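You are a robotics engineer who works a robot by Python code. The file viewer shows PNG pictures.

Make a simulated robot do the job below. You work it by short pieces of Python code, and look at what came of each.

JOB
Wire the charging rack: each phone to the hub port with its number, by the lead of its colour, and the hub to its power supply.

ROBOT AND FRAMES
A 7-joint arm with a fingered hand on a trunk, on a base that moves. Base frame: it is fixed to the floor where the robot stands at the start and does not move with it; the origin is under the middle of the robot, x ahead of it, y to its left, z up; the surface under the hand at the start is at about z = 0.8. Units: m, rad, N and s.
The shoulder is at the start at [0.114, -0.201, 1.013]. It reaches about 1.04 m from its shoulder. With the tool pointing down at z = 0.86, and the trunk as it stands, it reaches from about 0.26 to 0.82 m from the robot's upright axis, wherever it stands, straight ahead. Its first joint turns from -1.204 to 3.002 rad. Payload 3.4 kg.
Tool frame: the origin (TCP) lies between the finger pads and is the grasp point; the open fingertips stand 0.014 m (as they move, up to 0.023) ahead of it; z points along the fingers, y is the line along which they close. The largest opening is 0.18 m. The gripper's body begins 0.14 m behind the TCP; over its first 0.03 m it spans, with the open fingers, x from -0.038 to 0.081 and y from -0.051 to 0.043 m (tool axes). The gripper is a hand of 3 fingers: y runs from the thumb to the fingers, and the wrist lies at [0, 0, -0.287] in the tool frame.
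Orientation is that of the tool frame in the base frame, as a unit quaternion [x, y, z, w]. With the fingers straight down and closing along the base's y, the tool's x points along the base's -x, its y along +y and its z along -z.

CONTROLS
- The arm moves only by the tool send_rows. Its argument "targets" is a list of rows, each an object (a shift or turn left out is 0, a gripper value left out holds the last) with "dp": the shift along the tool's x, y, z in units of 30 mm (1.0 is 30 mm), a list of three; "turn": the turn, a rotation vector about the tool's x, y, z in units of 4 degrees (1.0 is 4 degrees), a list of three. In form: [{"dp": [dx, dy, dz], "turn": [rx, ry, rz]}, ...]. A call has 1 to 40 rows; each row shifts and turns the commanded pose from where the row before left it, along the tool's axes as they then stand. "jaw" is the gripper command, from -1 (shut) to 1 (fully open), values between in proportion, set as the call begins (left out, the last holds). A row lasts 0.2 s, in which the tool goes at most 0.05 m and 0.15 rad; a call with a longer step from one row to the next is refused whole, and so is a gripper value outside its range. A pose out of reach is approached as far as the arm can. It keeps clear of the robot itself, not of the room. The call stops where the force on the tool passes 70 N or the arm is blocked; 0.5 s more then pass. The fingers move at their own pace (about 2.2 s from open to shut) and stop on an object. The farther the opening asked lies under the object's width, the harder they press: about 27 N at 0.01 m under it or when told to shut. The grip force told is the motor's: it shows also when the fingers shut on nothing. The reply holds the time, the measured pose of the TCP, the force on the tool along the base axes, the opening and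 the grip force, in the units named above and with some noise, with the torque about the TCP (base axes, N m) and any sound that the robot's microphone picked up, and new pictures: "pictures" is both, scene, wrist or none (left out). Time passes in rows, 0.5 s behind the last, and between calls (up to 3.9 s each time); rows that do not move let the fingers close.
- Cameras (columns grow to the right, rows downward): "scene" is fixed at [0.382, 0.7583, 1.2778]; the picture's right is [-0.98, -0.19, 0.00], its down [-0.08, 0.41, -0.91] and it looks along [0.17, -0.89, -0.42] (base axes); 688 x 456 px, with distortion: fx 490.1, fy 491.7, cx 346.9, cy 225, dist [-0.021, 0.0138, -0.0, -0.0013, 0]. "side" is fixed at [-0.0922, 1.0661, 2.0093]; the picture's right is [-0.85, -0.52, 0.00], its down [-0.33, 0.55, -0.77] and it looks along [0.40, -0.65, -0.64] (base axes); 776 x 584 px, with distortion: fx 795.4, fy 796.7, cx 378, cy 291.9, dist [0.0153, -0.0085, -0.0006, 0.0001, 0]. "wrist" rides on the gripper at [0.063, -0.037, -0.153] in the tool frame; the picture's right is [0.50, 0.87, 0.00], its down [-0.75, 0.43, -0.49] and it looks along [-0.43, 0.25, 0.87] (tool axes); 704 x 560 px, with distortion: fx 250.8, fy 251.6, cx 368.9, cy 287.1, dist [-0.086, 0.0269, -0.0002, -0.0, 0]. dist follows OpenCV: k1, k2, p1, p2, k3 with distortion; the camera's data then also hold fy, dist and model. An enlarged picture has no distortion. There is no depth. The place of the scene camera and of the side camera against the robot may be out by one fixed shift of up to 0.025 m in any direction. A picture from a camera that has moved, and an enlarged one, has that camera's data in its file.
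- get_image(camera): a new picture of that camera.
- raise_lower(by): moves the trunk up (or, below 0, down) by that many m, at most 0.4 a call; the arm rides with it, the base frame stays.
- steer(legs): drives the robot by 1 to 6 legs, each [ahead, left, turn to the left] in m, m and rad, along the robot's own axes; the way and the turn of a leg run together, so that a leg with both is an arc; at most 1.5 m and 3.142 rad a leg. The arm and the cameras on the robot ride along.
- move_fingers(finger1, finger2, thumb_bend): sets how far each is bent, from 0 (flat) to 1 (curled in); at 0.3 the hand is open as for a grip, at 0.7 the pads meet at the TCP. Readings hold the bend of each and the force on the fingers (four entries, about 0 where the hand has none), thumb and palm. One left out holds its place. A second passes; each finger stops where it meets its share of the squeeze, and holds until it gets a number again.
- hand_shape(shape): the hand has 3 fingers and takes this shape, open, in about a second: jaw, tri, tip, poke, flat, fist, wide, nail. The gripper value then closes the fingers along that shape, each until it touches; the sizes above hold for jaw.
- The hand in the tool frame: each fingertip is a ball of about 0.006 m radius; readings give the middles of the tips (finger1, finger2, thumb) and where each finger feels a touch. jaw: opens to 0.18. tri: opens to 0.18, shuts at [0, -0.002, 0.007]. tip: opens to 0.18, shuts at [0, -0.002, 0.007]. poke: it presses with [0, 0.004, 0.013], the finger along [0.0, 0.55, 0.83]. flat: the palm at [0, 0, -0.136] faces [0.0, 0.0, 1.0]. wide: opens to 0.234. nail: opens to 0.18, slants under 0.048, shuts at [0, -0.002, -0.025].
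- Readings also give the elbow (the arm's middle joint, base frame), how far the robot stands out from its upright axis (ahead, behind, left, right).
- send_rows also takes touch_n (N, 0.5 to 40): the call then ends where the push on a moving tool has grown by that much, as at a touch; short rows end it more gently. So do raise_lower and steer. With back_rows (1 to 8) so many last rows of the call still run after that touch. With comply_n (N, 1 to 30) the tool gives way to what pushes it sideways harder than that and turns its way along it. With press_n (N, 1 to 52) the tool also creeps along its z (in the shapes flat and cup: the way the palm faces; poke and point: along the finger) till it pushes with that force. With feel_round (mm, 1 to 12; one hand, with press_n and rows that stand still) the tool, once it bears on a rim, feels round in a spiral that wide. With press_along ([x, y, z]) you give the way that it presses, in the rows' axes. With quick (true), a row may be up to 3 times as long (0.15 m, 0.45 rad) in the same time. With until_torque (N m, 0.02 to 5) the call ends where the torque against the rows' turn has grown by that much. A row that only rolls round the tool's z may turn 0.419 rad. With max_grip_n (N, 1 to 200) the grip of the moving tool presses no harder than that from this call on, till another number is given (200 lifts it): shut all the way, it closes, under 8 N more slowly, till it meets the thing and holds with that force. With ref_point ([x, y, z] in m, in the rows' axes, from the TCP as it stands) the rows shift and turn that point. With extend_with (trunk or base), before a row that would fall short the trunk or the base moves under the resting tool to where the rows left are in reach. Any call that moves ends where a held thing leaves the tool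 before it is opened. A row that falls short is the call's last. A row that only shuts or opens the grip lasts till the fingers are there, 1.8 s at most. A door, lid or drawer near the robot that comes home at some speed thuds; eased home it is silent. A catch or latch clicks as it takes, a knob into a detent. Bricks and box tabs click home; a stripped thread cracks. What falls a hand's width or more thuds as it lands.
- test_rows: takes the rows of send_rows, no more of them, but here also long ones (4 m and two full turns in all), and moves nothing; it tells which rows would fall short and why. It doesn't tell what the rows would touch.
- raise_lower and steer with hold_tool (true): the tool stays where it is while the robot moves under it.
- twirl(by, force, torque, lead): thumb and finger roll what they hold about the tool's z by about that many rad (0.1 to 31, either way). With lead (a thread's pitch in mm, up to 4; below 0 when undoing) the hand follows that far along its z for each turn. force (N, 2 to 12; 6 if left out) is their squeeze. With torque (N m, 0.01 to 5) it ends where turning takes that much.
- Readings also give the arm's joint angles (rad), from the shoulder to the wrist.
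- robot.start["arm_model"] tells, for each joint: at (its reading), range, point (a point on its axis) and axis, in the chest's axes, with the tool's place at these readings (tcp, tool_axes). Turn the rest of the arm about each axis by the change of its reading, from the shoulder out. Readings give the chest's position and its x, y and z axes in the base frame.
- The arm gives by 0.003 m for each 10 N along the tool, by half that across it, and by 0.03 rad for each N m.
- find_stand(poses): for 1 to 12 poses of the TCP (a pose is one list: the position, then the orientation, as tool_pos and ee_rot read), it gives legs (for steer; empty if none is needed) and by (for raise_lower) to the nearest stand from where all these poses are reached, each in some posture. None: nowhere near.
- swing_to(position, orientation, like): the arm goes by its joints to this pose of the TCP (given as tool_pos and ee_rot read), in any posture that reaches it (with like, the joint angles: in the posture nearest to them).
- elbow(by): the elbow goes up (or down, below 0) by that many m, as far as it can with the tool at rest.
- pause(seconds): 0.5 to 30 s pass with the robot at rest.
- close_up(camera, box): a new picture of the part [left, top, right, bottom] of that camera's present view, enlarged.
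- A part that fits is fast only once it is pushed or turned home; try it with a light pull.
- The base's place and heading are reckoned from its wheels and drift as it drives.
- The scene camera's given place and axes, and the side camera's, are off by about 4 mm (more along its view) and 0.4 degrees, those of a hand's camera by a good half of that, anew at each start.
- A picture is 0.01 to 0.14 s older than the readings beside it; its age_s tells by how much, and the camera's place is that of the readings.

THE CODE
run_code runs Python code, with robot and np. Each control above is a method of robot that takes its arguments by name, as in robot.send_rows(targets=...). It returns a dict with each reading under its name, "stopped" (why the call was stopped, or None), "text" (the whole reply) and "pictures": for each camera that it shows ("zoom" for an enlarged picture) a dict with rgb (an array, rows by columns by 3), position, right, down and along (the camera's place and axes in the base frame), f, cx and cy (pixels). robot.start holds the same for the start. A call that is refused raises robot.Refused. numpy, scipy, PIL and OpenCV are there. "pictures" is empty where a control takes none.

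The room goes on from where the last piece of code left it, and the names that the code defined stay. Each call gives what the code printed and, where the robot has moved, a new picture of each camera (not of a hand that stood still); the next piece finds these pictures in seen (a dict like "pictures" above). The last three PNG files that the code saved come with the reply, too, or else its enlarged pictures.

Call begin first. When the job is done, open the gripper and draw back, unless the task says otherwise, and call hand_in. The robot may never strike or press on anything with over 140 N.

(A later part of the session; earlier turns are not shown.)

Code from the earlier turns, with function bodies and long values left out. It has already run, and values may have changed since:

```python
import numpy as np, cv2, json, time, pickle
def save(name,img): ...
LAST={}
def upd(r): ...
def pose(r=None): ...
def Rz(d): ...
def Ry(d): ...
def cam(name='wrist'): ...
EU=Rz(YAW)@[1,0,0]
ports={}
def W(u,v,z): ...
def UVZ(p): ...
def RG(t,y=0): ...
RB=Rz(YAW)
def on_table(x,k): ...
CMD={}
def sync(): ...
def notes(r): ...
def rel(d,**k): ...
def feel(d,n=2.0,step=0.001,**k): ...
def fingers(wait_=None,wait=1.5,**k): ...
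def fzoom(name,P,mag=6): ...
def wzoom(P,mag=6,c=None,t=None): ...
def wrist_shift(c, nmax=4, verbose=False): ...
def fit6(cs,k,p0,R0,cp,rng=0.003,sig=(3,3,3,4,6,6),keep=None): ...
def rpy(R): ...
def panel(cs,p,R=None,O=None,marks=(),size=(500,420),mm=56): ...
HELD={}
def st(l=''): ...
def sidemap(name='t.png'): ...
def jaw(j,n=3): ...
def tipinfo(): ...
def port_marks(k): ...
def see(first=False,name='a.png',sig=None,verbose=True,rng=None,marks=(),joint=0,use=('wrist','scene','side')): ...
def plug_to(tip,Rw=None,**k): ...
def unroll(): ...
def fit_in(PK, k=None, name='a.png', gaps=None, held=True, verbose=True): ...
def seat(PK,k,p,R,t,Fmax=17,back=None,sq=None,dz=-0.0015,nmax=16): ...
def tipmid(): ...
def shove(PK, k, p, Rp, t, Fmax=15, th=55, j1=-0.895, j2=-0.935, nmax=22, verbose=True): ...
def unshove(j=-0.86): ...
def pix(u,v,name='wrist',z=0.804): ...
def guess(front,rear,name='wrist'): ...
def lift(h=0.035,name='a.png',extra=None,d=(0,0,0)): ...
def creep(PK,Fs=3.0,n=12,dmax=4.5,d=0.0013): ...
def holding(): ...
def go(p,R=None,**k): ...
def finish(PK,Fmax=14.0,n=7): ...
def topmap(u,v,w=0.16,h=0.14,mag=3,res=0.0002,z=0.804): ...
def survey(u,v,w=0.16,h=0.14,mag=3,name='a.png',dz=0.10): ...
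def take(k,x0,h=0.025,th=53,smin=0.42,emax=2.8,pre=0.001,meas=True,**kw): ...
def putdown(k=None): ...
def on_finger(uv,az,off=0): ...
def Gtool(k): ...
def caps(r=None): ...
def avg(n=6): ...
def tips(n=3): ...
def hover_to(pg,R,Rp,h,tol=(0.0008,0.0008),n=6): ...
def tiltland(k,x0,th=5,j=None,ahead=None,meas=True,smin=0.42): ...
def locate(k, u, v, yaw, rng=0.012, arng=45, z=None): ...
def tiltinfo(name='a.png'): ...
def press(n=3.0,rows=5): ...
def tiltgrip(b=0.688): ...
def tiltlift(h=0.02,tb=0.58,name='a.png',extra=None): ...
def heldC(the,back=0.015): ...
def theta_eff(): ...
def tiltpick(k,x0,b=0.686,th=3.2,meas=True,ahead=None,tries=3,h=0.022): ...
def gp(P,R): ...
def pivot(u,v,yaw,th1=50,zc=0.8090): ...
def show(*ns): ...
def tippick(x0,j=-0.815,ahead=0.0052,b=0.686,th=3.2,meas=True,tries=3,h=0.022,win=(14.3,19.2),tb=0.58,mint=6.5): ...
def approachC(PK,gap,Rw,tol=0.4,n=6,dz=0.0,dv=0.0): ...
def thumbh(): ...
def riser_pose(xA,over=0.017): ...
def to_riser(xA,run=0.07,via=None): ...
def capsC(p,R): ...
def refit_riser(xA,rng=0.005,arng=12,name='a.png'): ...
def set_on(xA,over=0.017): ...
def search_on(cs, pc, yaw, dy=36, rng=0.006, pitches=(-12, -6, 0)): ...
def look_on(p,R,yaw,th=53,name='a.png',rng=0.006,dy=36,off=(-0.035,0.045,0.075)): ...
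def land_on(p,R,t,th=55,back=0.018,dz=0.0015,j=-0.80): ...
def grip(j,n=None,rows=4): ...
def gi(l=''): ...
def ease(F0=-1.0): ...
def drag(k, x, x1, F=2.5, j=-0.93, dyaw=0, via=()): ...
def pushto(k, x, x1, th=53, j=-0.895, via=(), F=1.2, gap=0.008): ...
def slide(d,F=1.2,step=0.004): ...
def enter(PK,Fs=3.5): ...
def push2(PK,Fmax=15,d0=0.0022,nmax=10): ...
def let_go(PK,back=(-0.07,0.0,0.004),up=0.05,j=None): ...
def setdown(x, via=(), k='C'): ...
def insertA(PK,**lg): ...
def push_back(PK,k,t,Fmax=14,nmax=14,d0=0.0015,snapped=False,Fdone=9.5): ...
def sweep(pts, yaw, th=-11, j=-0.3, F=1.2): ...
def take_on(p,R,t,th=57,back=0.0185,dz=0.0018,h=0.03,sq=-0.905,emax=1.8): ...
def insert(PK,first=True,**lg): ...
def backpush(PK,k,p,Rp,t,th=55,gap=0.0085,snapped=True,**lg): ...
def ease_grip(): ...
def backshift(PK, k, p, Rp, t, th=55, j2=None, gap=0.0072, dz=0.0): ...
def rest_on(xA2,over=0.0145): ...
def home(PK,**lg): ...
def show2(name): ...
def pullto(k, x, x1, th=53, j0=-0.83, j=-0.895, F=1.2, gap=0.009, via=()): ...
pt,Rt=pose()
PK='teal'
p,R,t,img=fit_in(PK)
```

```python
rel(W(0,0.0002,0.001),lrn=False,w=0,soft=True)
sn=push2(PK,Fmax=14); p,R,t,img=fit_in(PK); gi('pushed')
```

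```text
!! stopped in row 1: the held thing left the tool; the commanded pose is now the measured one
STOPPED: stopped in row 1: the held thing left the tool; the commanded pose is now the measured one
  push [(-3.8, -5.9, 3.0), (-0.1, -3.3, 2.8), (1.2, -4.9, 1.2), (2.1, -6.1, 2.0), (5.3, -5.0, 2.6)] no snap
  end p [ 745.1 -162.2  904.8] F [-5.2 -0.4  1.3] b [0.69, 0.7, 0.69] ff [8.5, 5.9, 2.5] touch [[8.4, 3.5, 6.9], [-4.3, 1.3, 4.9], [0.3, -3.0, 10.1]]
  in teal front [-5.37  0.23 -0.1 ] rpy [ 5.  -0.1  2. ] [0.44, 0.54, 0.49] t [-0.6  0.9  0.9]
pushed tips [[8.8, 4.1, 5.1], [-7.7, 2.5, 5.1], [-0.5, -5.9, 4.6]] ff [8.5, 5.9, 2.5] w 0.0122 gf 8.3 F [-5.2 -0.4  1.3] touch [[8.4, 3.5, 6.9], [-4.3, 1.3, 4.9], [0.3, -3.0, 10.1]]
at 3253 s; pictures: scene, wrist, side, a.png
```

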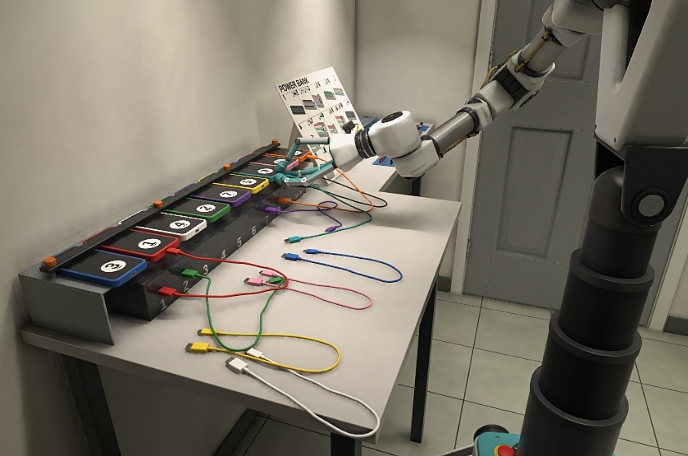

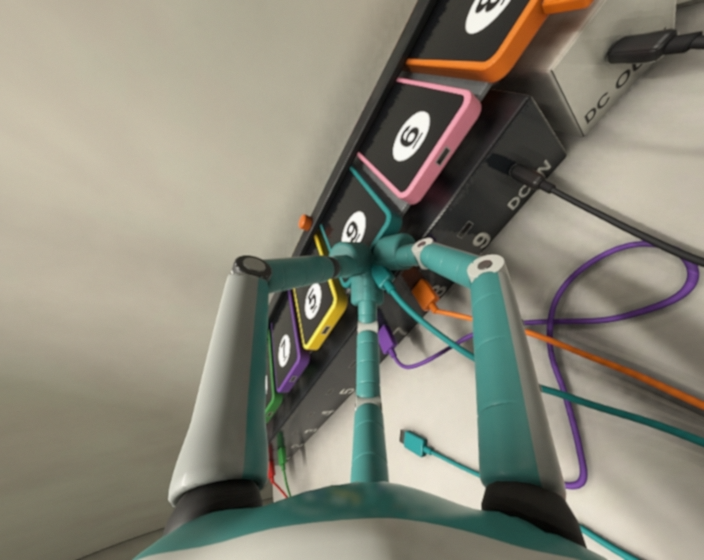

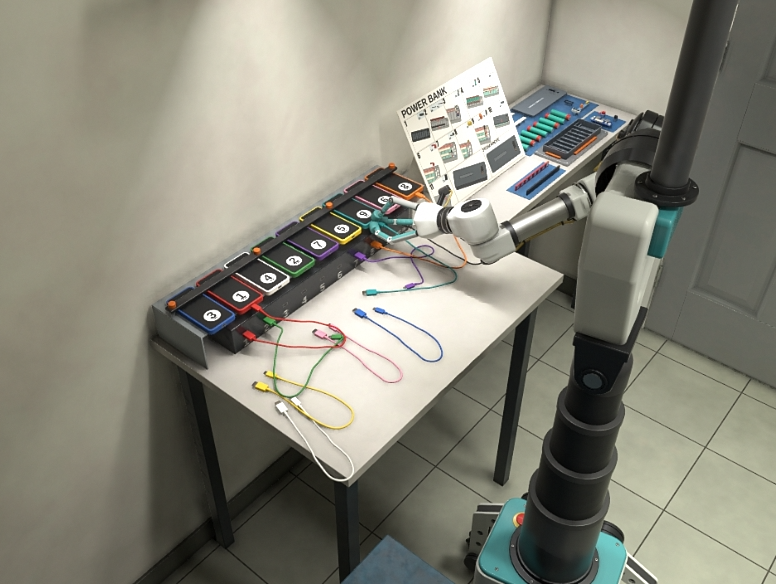

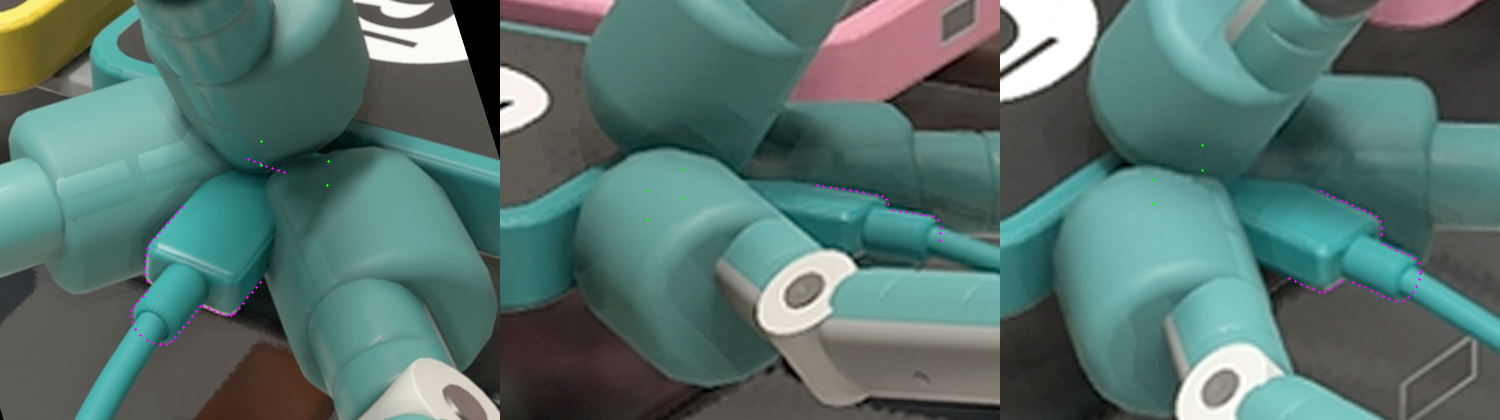

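```python
rel(W(-0.006,0,0),step=0.002,lrn=False,w=0,soft=True); gi('eased')
rel(W(-0.03,0,0),step=0.004,lrn=False,w=0.5,soft=True); gi('out')
see(True,marks=[port_marks(PK)],sig=(3,2,2,6,8,6),rng=0.003)
print('grip',np.round(HELD['R'].T@(HELD['G']-HELD['p'])*1000,1),theta_eff())
```

```text
eased tips [[8.5, 3.0, 5.6], [-8.8, 1.5, 4.8], [-0.5, -5.9, 4.6]] ff [3.8, 3.6, 0.6] w 0.0122 gf 7.5 F [-0.6 -0.2 -0.4] touch [[7.1, 4.2, 5.5], [-3.9, 2.6, 6.2], [0.5, 0.0, 6.4]]
out tips [[9.3, 2.3, 5.9], [-7.9, 2.4, 6.4], [0.2, -5.9, 4.8]] ff [3.4, 3.4, 0.3] w 0.0116 gf 6.3 F [-0.  -0.1  0.2] touch [[7.4, 2.2, 5.9], [-5.2, 2.7, 6.2], [0.2, -1.1, 7.2]]
  t [0.  1.6 0.3] 4 tip [ 727.08 -161.32  899.92] rpy [ 2.8 -5.2  6.1] slip [1.  0.5 2.3] [0.46, 0.52, 0.48]
grip [-5.4 -0.4  0.4] 61.40609064831309
at 3257 s; pictures: scene, wrist, side, a.png
```

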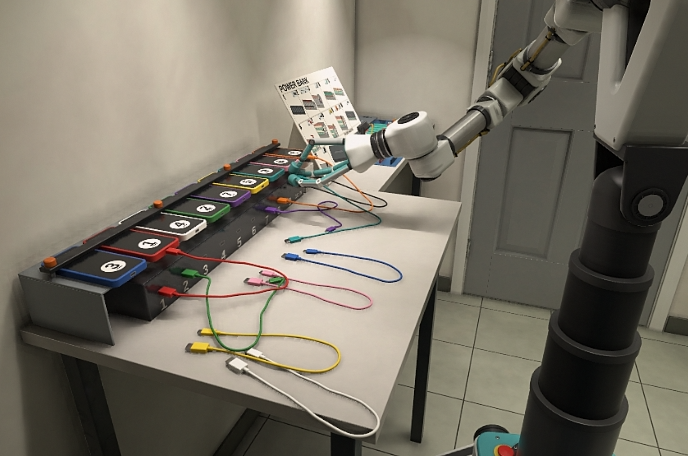

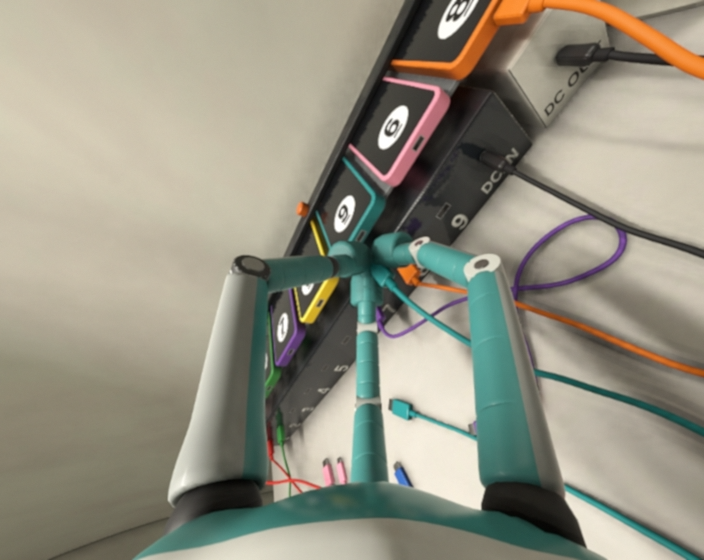

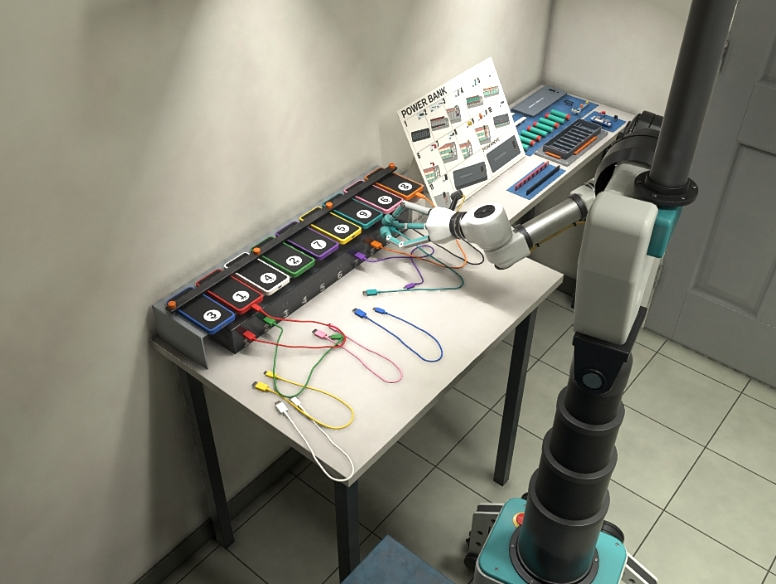

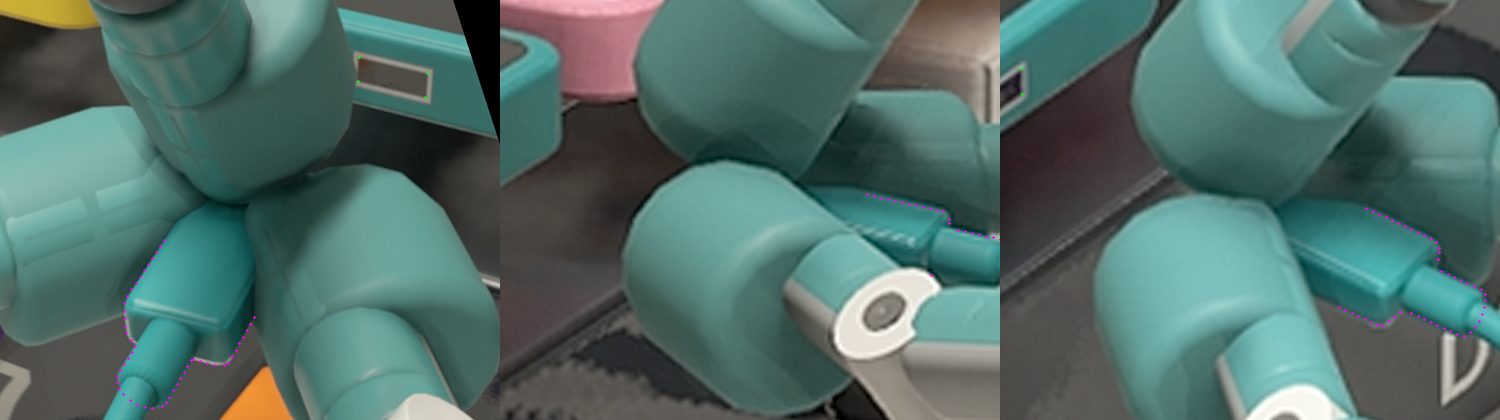

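```python
plug_to(W(0.69,-0.10,0.885),RB@Rz(15)@Ry(-3),step=0.006,w=0)
pb,Rp=on_table(np.array([0.675,-0.092,25.]),'C')
plug_to(pb+0.0067*Rp[:,0]+[0,0,0.016],Rp@Ry(3),step=0.006); st('low '+tipinfo())
putdown()
im=survey(0.66,-0.08,0.22,0.2,3)
xC,s=locate('C',0.675,-0.092,25,0.012,30); xA,s=locate('A',0.68,-0.035,40,0.018,25)
```

```text
low x [ 9.5 -7.6] h [21.7 21. ] p [667.  -93.2 825.5] F [-0.4 -0.2 -0.2] b [0.7, 0.7, 0.68] ff [5.0, 5.1, 1.6] touch [[6.7, 1.7, 3.5], [-4.6, 2.7, 4.3], [-0.2, -0.2, 5.5]]
  down p [667.2 -96.  814.9] F [0.4 0.3 1.9] b [0.68, 0.69, 0.69] ff [1.1, 1.4, 0.0] touch [[11.5, 9.2, 7.4], [-20.2, 11.0, -2.8], None]
  open p [668.8 -95.2 817.1] F [ 0.7 -2.8  9.1] b [0.66, 0.66, 0.66] ff [0.1, 7.5, 0.0] touch [None, [-20.9, 15.9, 7.4], None]
locate C [676.2 -91.5  32.5] 0.56
locate A [658.7 -38.6  39.4] 0.25
at 3283 s; pictures: scene, wrist, side, a.png
```

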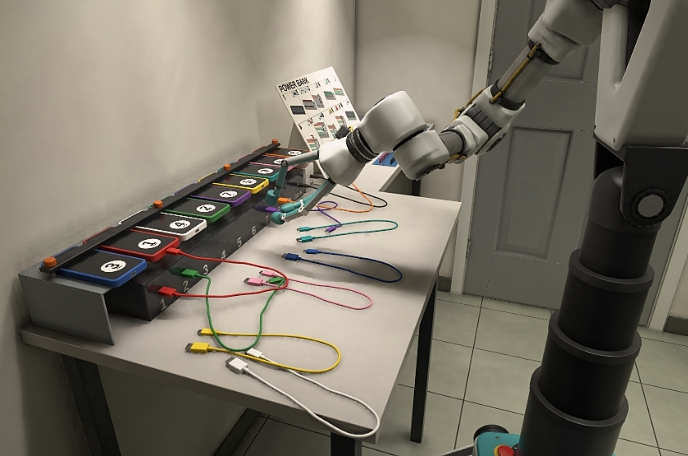

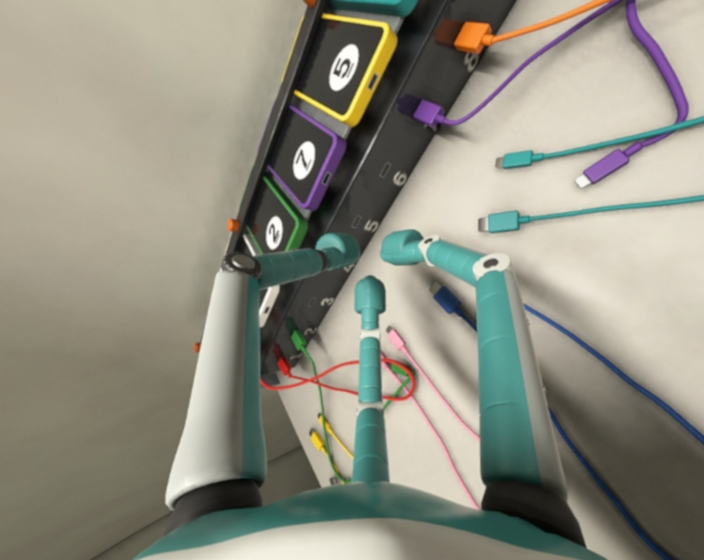

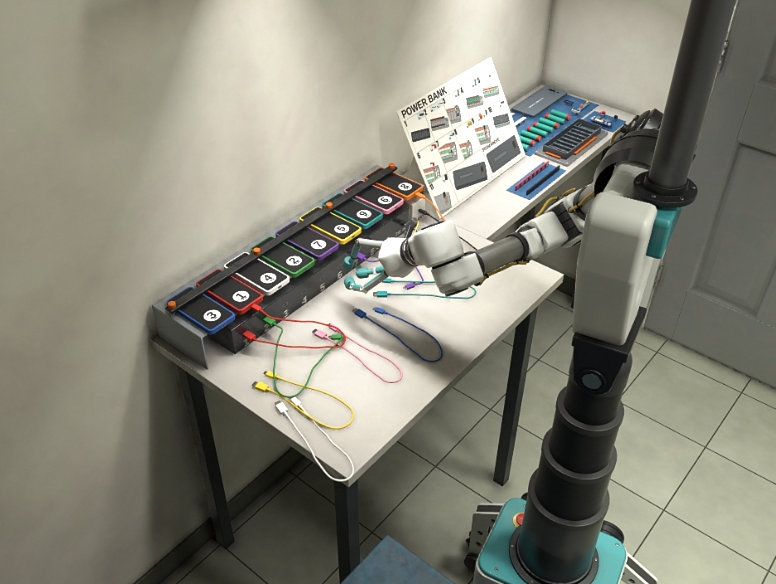

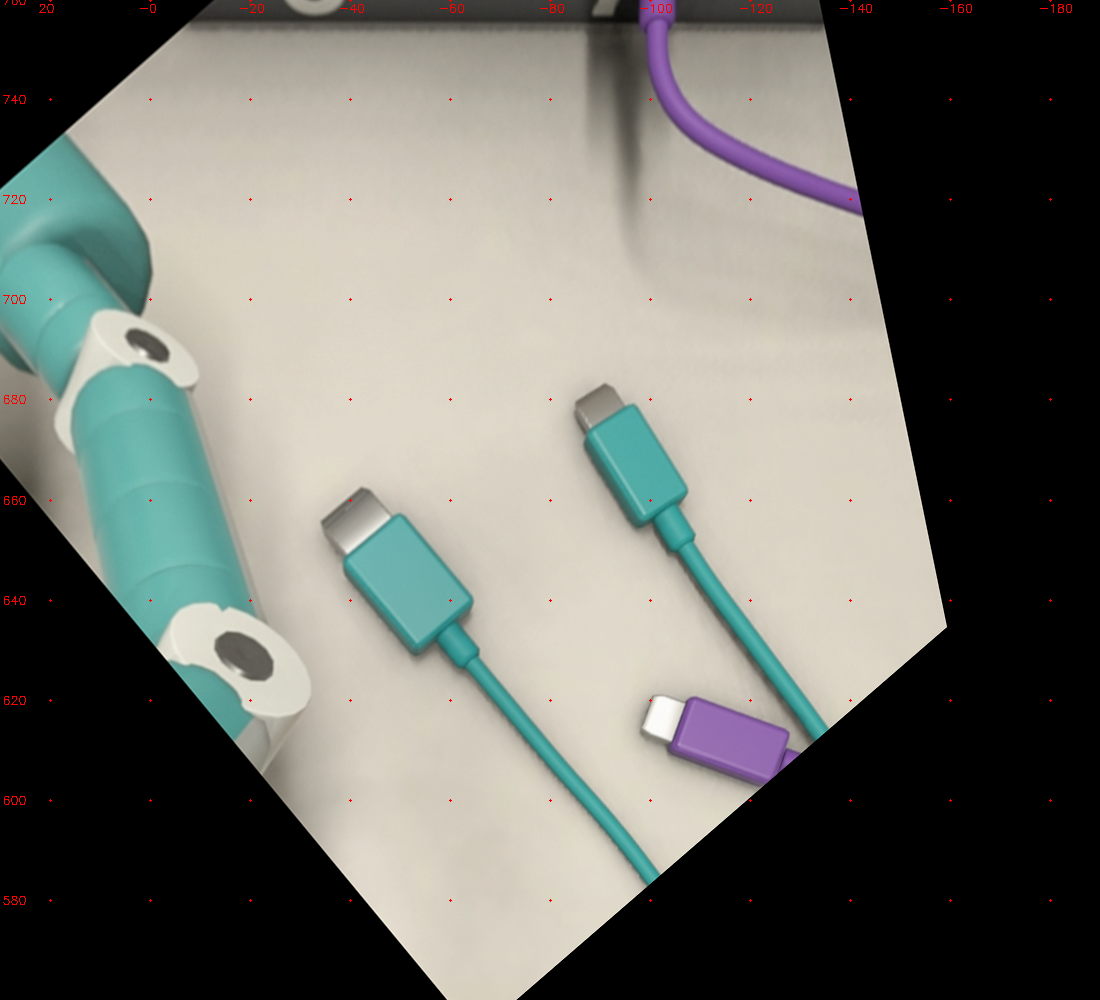

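```python
xA,s=locate('A',0.653,-0.045,38,0.008,15)
print(LAST.get('joints') or [k for k in LAST.keys()])
out=tippick(xC)
```

```text
locate A [652.1 -43.8  40.2] 0.54
['stopped', 'text', 't', 'tool_pos', 'ee_rot', 'force', 'mean force', 'moment', 'grip_width', 'grasp_force', 'shape', 'bend', 'finger forces', 'fingertips', 'joint angles', 'elbow', 'trunk travel left (down, up)', 'robot x, y, heading', 'stands out', 'chest position', 'chest axes', 'pictures']
fit C [675.4 -93.3  32.1] 0.45
  refit [ 1.9  0.8 -0.2] 0.47
  landed [-2.1 -0.1  0.4] x [ 13.1 -13.7] h [8.9 8.7]
  touch p [665.9 -99.7 816.3] F [0.1 0.3 0.2] b [0.66, 0.66, 0.66] ff [0.0, 0.0, 0.6] touch [None, None, [0.3, -13.2, 11.6]]
  pressed x [ 13.1 -13.4] h [6.7 6.9] p [666.1 -99.  814.1] F [0.8 0.5 2.7] b [0.66, 0.66, 0.66] ff [0.1, 0.5, 2.4] touch [None, [-9.8, 10.4, 14.1], [-0.3, -12.2, 11.4]]
  tilt [ 1.9 13.3 32.1] [0.42, 0.3, 0.32] tips in plug frame [[-16.9, -13.1, 1.9], [-17.6, 13.4, 1.1], [3.9, -0.3, 7.1]]
  closed x [  7.1 -12.8] h [6.7 7.8] p [666.  -99.4 813.9] F [ 1.  -0.4  2.7] b [0.69, 0.67, 0.66] ff [6.3, 4.9, 2.4] touch [[3.3, 6.1, 6.7], [-8.7, 5.1, 6.4], [-0.5, -13.1, 11.3]]
  closed x [  7.1 -12.8] h [6.7 7.8] p [666.  -99.4 813.9] F [ 1.1 -0.5  2.7] b [0.69, 0.67, 0.66] ff [6.2, 4.8, 2.4] touch [[2.5, 5.9, 7.2], [-9.0, 4.5, 5.8], [0.0, -12.6, 11.4]]
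  up x [ 8.5 -8.7] h [14.  13.8] p [665.5 -97.4 820.5] F [ 0.2  0.3 -0. ] b [0.68, 0.68, 0.66] ff [2.0, 2.0, 0.2] touch [[7.7, 6.6, 6.6], [-4.5, 6.4, 7.3], None]
  up x [11.  -8.2] h [29.5 28.3] p [665.9 -99.8 837.1] F [ 0.   0.3 -0.2] b [0.68, 0.68, 0.57] ff [1.3, 1.3, 0.0] touch [[8.5, 3.4, 7.5], [-2.8, 5.4, 8.0], None]
Traceback (most recent call last):
  File "code259", line 3, in <module>
    out=tippick(xC)
Halt: not holding
at 3311 s; pictures: scene, wrist, side, a.png
```

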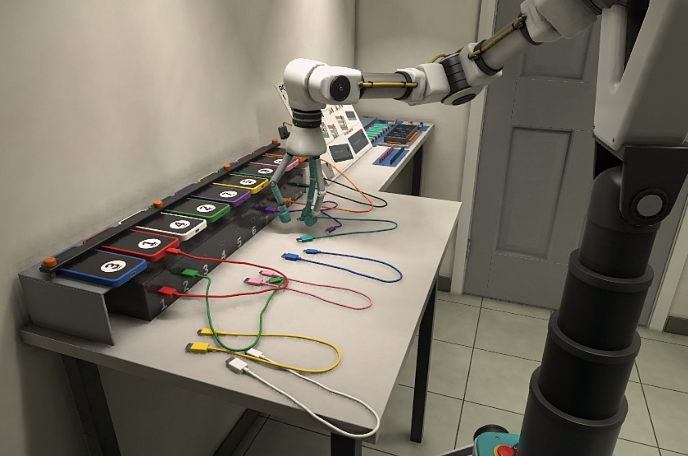

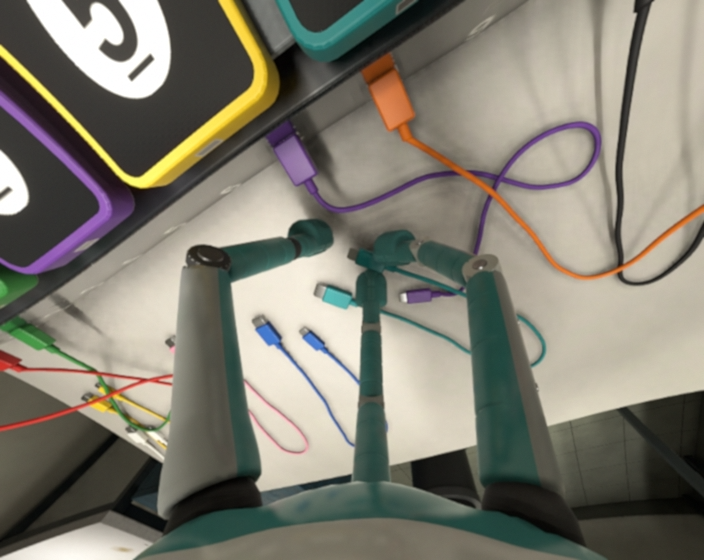

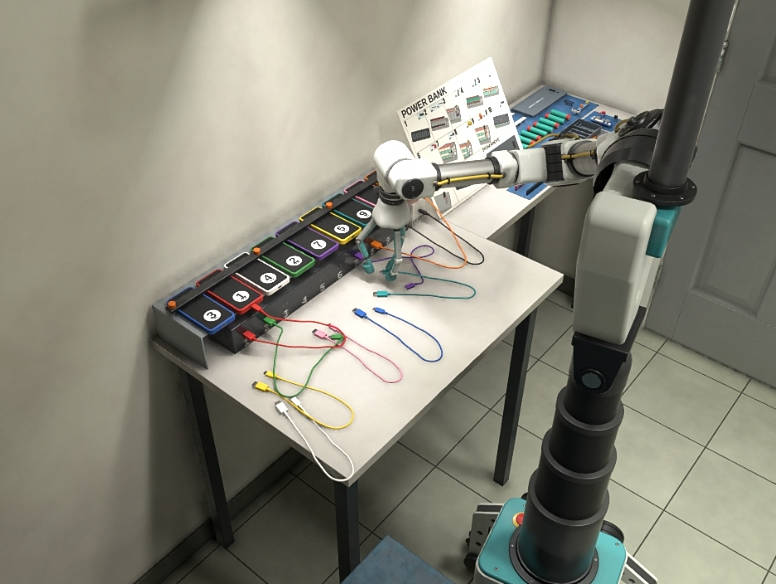

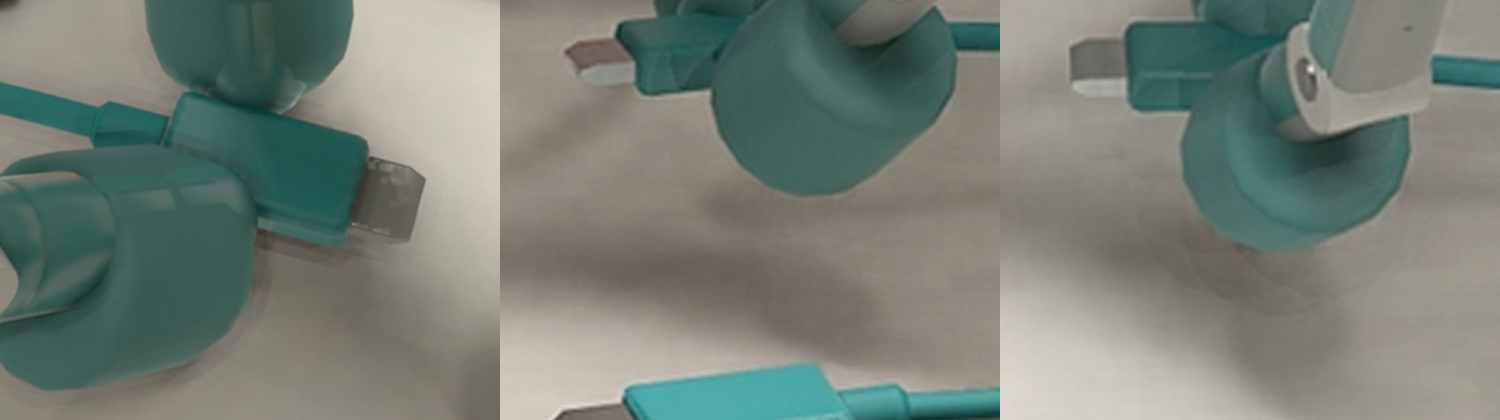

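```python
fingers(finger1=0.691,finger2=0.691,wait=0.6); st(tipinfo()); print(LAST['joint angles'],LAST['elbow'])
pt,Rt=pose(); G=np.mean(tips(2)[:2],0); best=[]
c=cam(); t,n=wrist_shift(c); Gw=pt+t+Rt@G
cs=[wzoom(Gw,6,c,t),fzoom('scene',Gw),fzoom('side',Gw)]
for pi in (-8,0,8):
    Rn=HELD['Rp']@Ry(pi); pn=Gw+Rn@[0.0165,0,-0.001]
    p,R,q,O=fit6(cs,'C',pn,Rn,caps(),rng=0.003,sig=(3,2,2,6,6,6))
    print(pi,rpy(R),np.round(UVZ(p)*1000,1),[x[1] for x in q]); best.append((sum(x[1] for x in q),p,R,O))
s,p,R,O=max(best,key=lambda b:b[0]); save('a.png',panel(cs,p,R,O))
HELD.update(p=Rt.T@(p-t-pt),R=Rt.T@R,t=t,G=G); print('grip',np.round(HELD['R'].T@(HELD['G']-HELD['p'])*1000,1),theta_eff())
```

```text
x [ 4.9 -7.1] h [29.8 33.6] p [665.7 -99.7 837.1] F [ 0.  -0.1 -0.2] b [0.69, 0.71, 0.57] ff [3.4, 3.3, 0.0] touch [[4.3, 8.2, 7.9], [-4.6, -0.7, 4.7], None]
[0.717, 0.773, -0.946, 1.838, 0.967, -1.623, -2.655] [0.3349, -0.4182, 1.1096]
-8 [ 5.9 -8.5 38.4] [678.7 -93.1 834.5] [0.07, 0.25, 0.13]
0 [ 6.6 -3.3 39. ] [679.4 -94.6 833.2] [0.08, 0.24, 0.19]
8 [-5.6  7.9 24. ] [673.5 -87.4 831.8] [0.1, 0.19, 0.2]
grip [-14.6   5.8  -0.9] -0.290478485777367
at 3314 s; pictures: scene, wrist, side, a.png
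```

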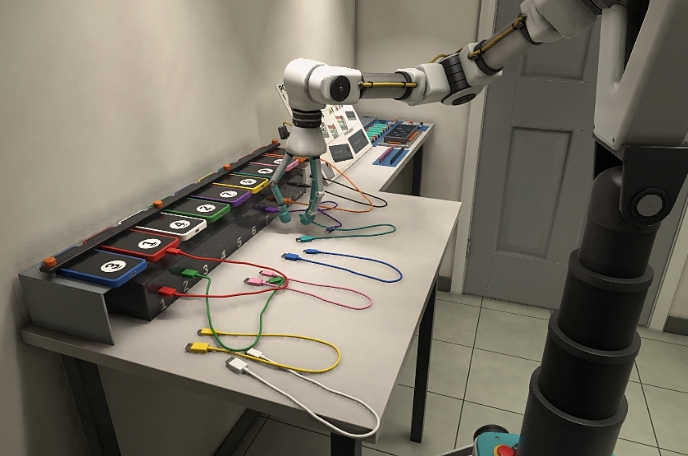

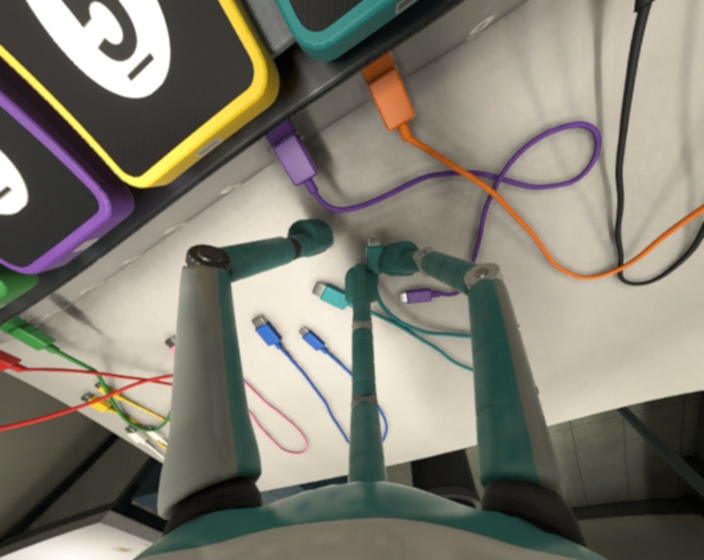

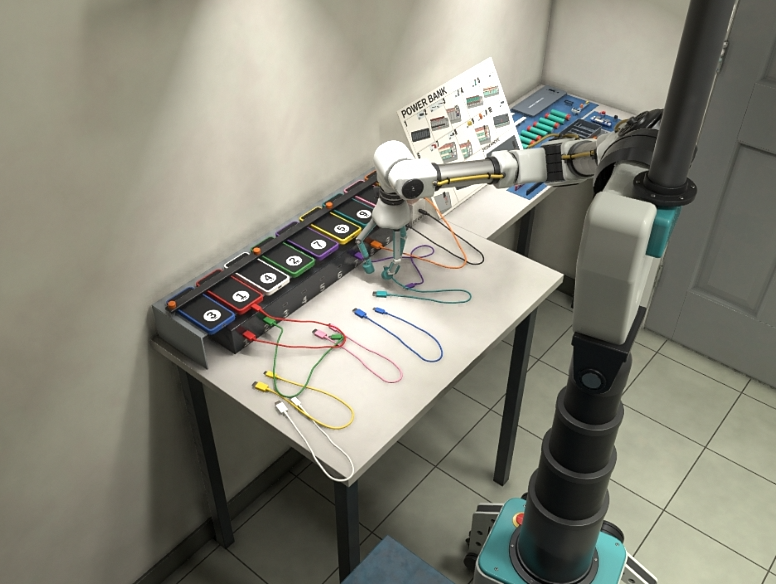

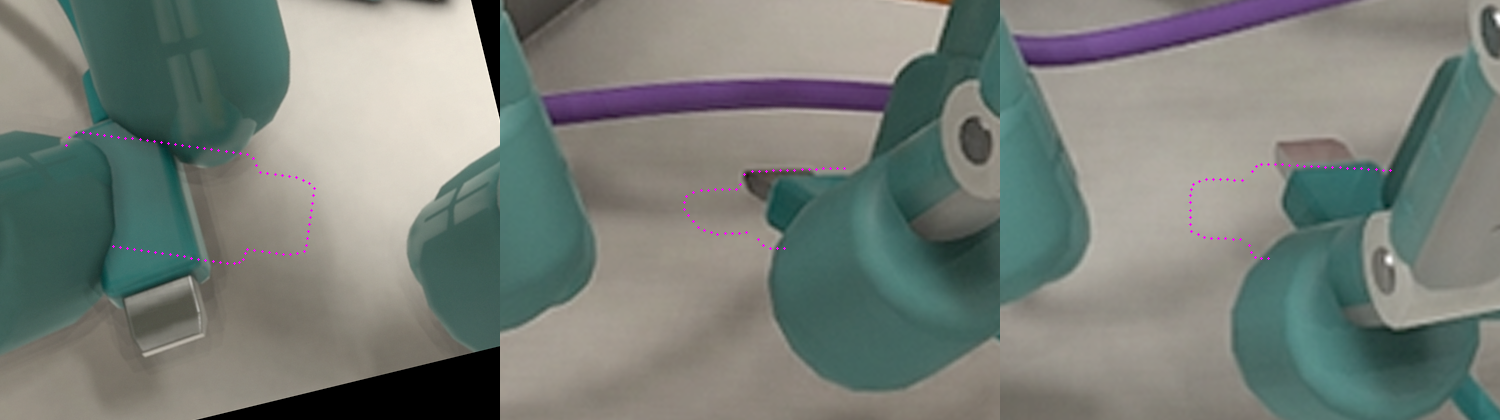

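```python
HELD.clear(); sync()
go(CMD['p']+W(0.004,0.0,-0.008),RG(3.2,50),step=0.003,w=0,soft=True)
feel([0,0,-0.022],1.2,soft=True); st('down '+tipinfo())
fingers(finger1=0.64,finger2=0.64,wait=0.6); sync()
rel([0,0,0.012],step=0.003,w=0,soft=True,lrn=False); rel([0,0,0.04],step=0.008,w=0,soft=True)
jaw(-0.815)
im=survey(0.66,-0.08,0.22,0.2,3)
```

```text
down x [ 3.1 -5.9] h [8.2 9.6] p [669.1 -99.5 814.4] F [-0.4 -0.2  1.8] b [0.7, 0.72, 0.57] ff [0.0, 0.1, 0.0] touch []
at 3331 s; pictures: scene, wrist, side, a.png
```

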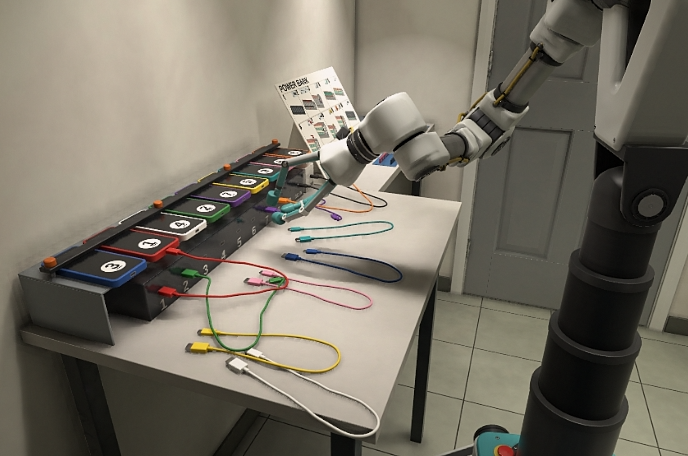

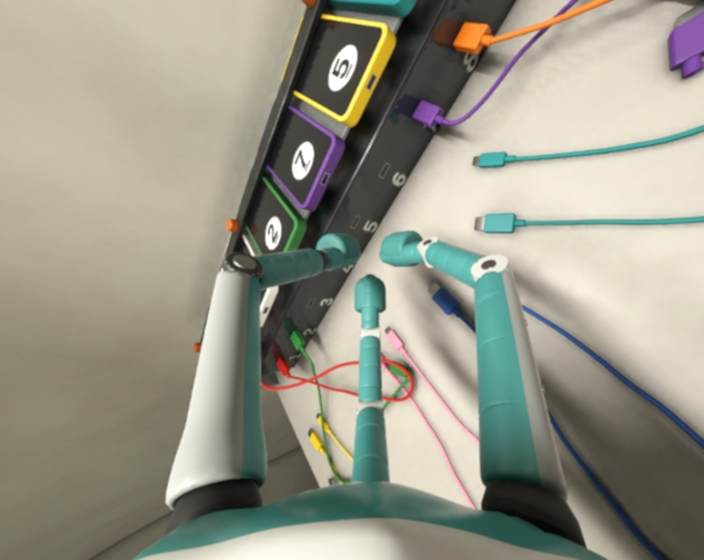

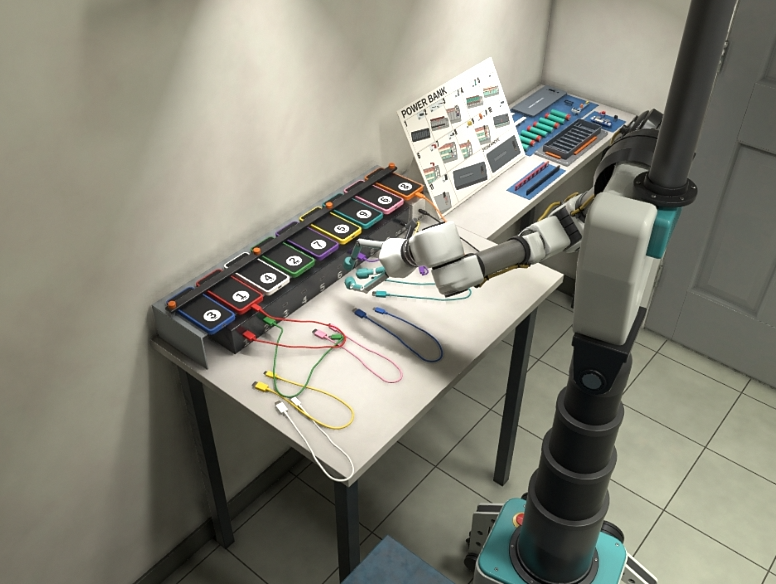

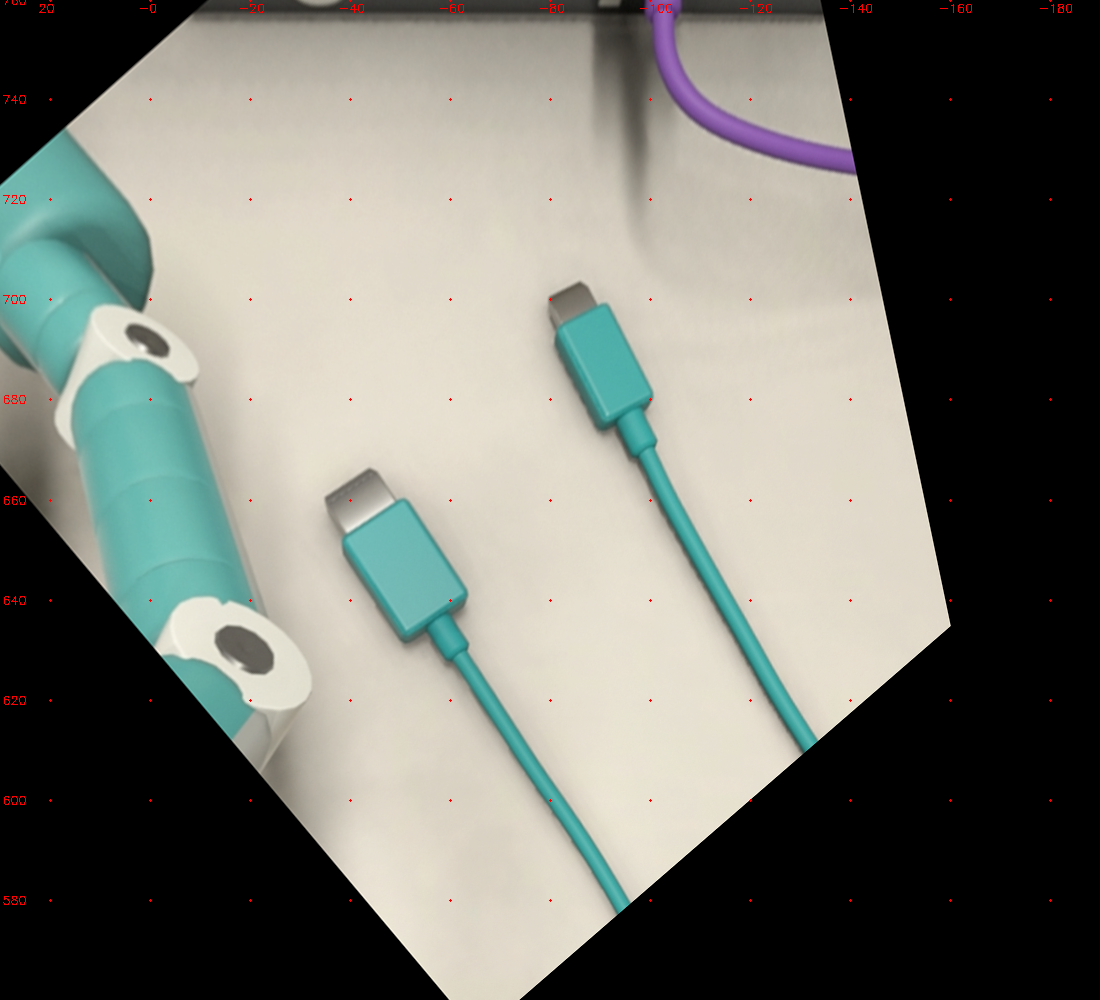

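```python
a=robot.close_up(camera='scene',box=[270,170,410,260])['pictures']['zoom']['rgb']
b=robot.close_up(camera='side',box=[350,220,500,320])['pictures']['zoom']['rgb']
print(a.shape,b.shape)
h=min(a.shape[0],b.shape[0]); save('a.png',np.hstack([a[:h],b[:h]]))
```

```text
(452, 688, 3) (584, 776, 3)
at 3331 s; pictures: a.png
```

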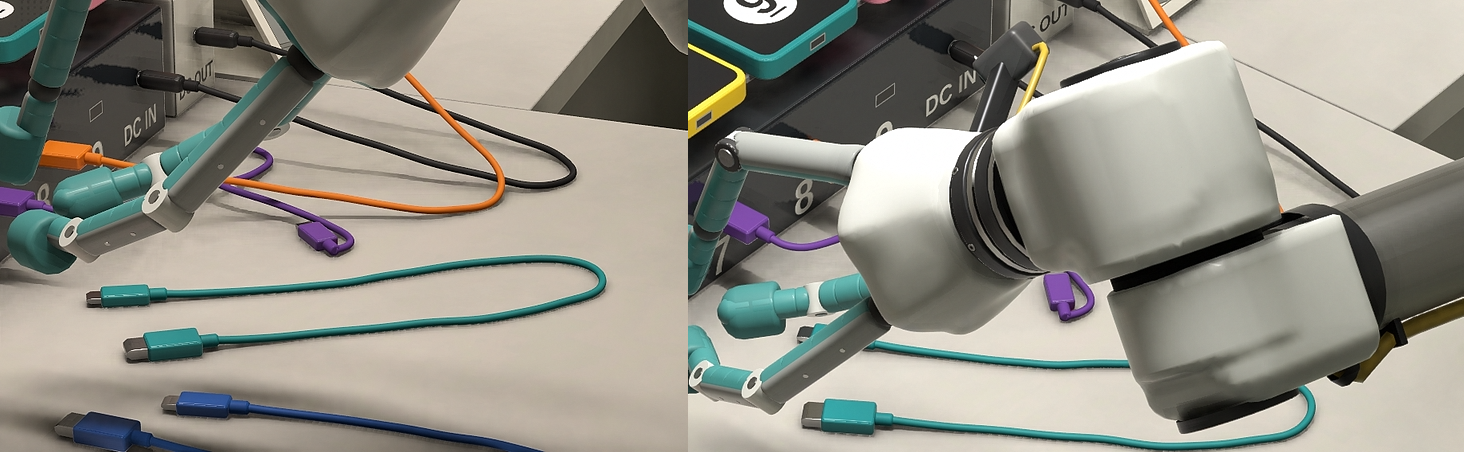

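```python
am=robot.start['arm_model']
print([np.round(j['range'],2).tolist() for j in (am['joints'] if isinstance(am,dict) and 'joints' in am else am)] if True else 0)
print(LAST['joint angles'],LAST['elbow'],LAST['chest position'],LAST['trunk travel left (down, up)'])
xC,s=locate('C',0.696,-0.087,26,0.008,15); xA,s=locate('A',0.656,-0.045,34,0.008,15)
sidemap('t.png')
```

```text
Traceback (most recent call last):
  File "code263", line 2, in <module>
    print([np.round(j['range'],2).tolist() for j in (am['joints'] if isinstance(am,dict) and 'joints' in am else am)] if True else 0)
                    ~^^^^^^^^^
TypeError: string indices must be integers, not 'str'
at 3331 s; pictures: none, as the robot has not moved
```

```python
print(am.keys()); print(am.get('range'))
print(LAST['joint angles'],LAST['elbow'],LAST['chest position'],LAST['trunk travel left (down, up)'])
xC,s=locate('C',0.696,-0.087,26,0.008,15); xA,s=locate('A',0.656,-0.045,34,0.008,15)
sidemap('t.png')
```

```text
dict_keys(['at', 'range', 'point', 'axis', 'slides', 'tcp', 'tool_axes'])
[[-1.15192, 2.96706], [-0.40143, 2.56563], [-2.56563, 2.56563], [0.03491, 2.51327], [-2.86234, 2.86234], [-2.00713, 2.00713], [-3.00197, 3.00197]]
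[0.393, 0.555, -1.086, 2.082, -0.255, -1.538, -1.812] [0.2664, -0.3516, 1.0046] [0.0838, 0.0126, 1.3178] [-0.425, 0.117]
locate C [696.6 -85.8  27.6] 0.55
locate A [655.7 -44.2  33.6] 0.55
at 3331 s; pictures: t.png
```

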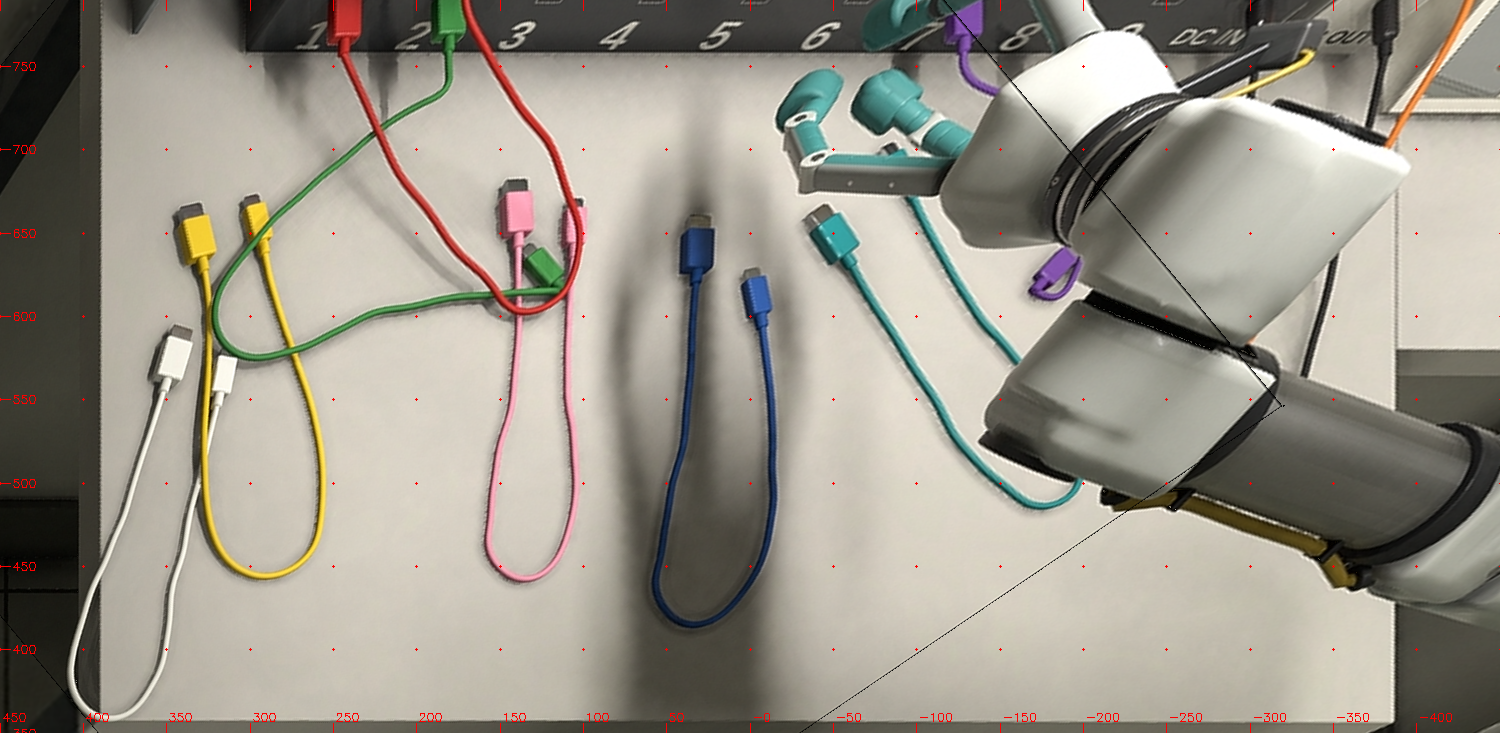

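```python
r=upd(robot.elbow(by=0.15)); notes(r); sync(); print(LAST['joint angles'],LAST['elbow'])
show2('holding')
out=tippick(xC)
```

```text
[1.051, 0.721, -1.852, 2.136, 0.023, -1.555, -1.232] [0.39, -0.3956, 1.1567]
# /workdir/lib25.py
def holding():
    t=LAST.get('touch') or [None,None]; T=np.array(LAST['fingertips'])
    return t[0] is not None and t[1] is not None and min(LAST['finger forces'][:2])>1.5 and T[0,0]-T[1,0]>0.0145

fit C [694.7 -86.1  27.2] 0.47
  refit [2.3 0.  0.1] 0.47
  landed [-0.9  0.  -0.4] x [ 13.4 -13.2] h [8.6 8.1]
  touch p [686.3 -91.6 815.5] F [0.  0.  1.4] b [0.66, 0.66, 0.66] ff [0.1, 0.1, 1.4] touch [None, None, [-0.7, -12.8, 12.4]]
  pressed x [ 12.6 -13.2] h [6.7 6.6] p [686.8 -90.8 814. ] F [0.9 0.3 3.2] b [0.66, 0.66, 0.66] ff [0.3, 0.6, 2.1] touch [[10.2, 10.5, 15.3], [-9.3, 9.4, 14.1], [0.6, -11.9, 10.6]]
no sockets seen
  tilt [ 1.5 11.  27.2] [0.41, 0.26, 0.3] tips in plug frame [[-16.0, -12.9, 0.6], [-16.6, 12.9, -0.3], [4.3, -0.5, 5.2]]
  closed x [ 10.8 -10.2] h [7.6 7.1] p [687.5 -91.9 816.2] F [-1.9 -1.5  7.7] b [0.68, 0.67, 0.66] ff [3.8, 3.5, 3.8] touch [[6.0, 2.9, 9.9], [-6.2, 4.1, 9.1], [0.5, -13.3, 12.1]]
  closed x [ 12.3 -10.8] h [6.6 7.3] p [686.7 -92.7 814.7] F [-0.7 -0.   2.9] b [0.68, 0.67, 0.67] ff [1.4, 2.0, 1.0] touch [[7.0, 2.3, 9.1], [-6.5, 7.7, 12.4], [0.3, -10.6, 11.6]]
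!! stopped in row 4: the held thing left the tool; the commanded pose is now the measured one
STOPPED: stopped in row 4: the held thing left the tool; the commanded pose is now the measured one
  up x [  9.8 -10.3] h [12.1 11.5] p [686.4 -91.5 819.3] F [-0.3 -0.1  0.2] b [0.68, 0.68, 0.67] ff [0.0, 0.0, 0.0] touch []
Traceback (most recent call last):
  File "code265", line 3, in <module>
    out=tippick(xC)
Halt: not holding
at 3360 s; pictures: scene, wrist, side, a.png
```

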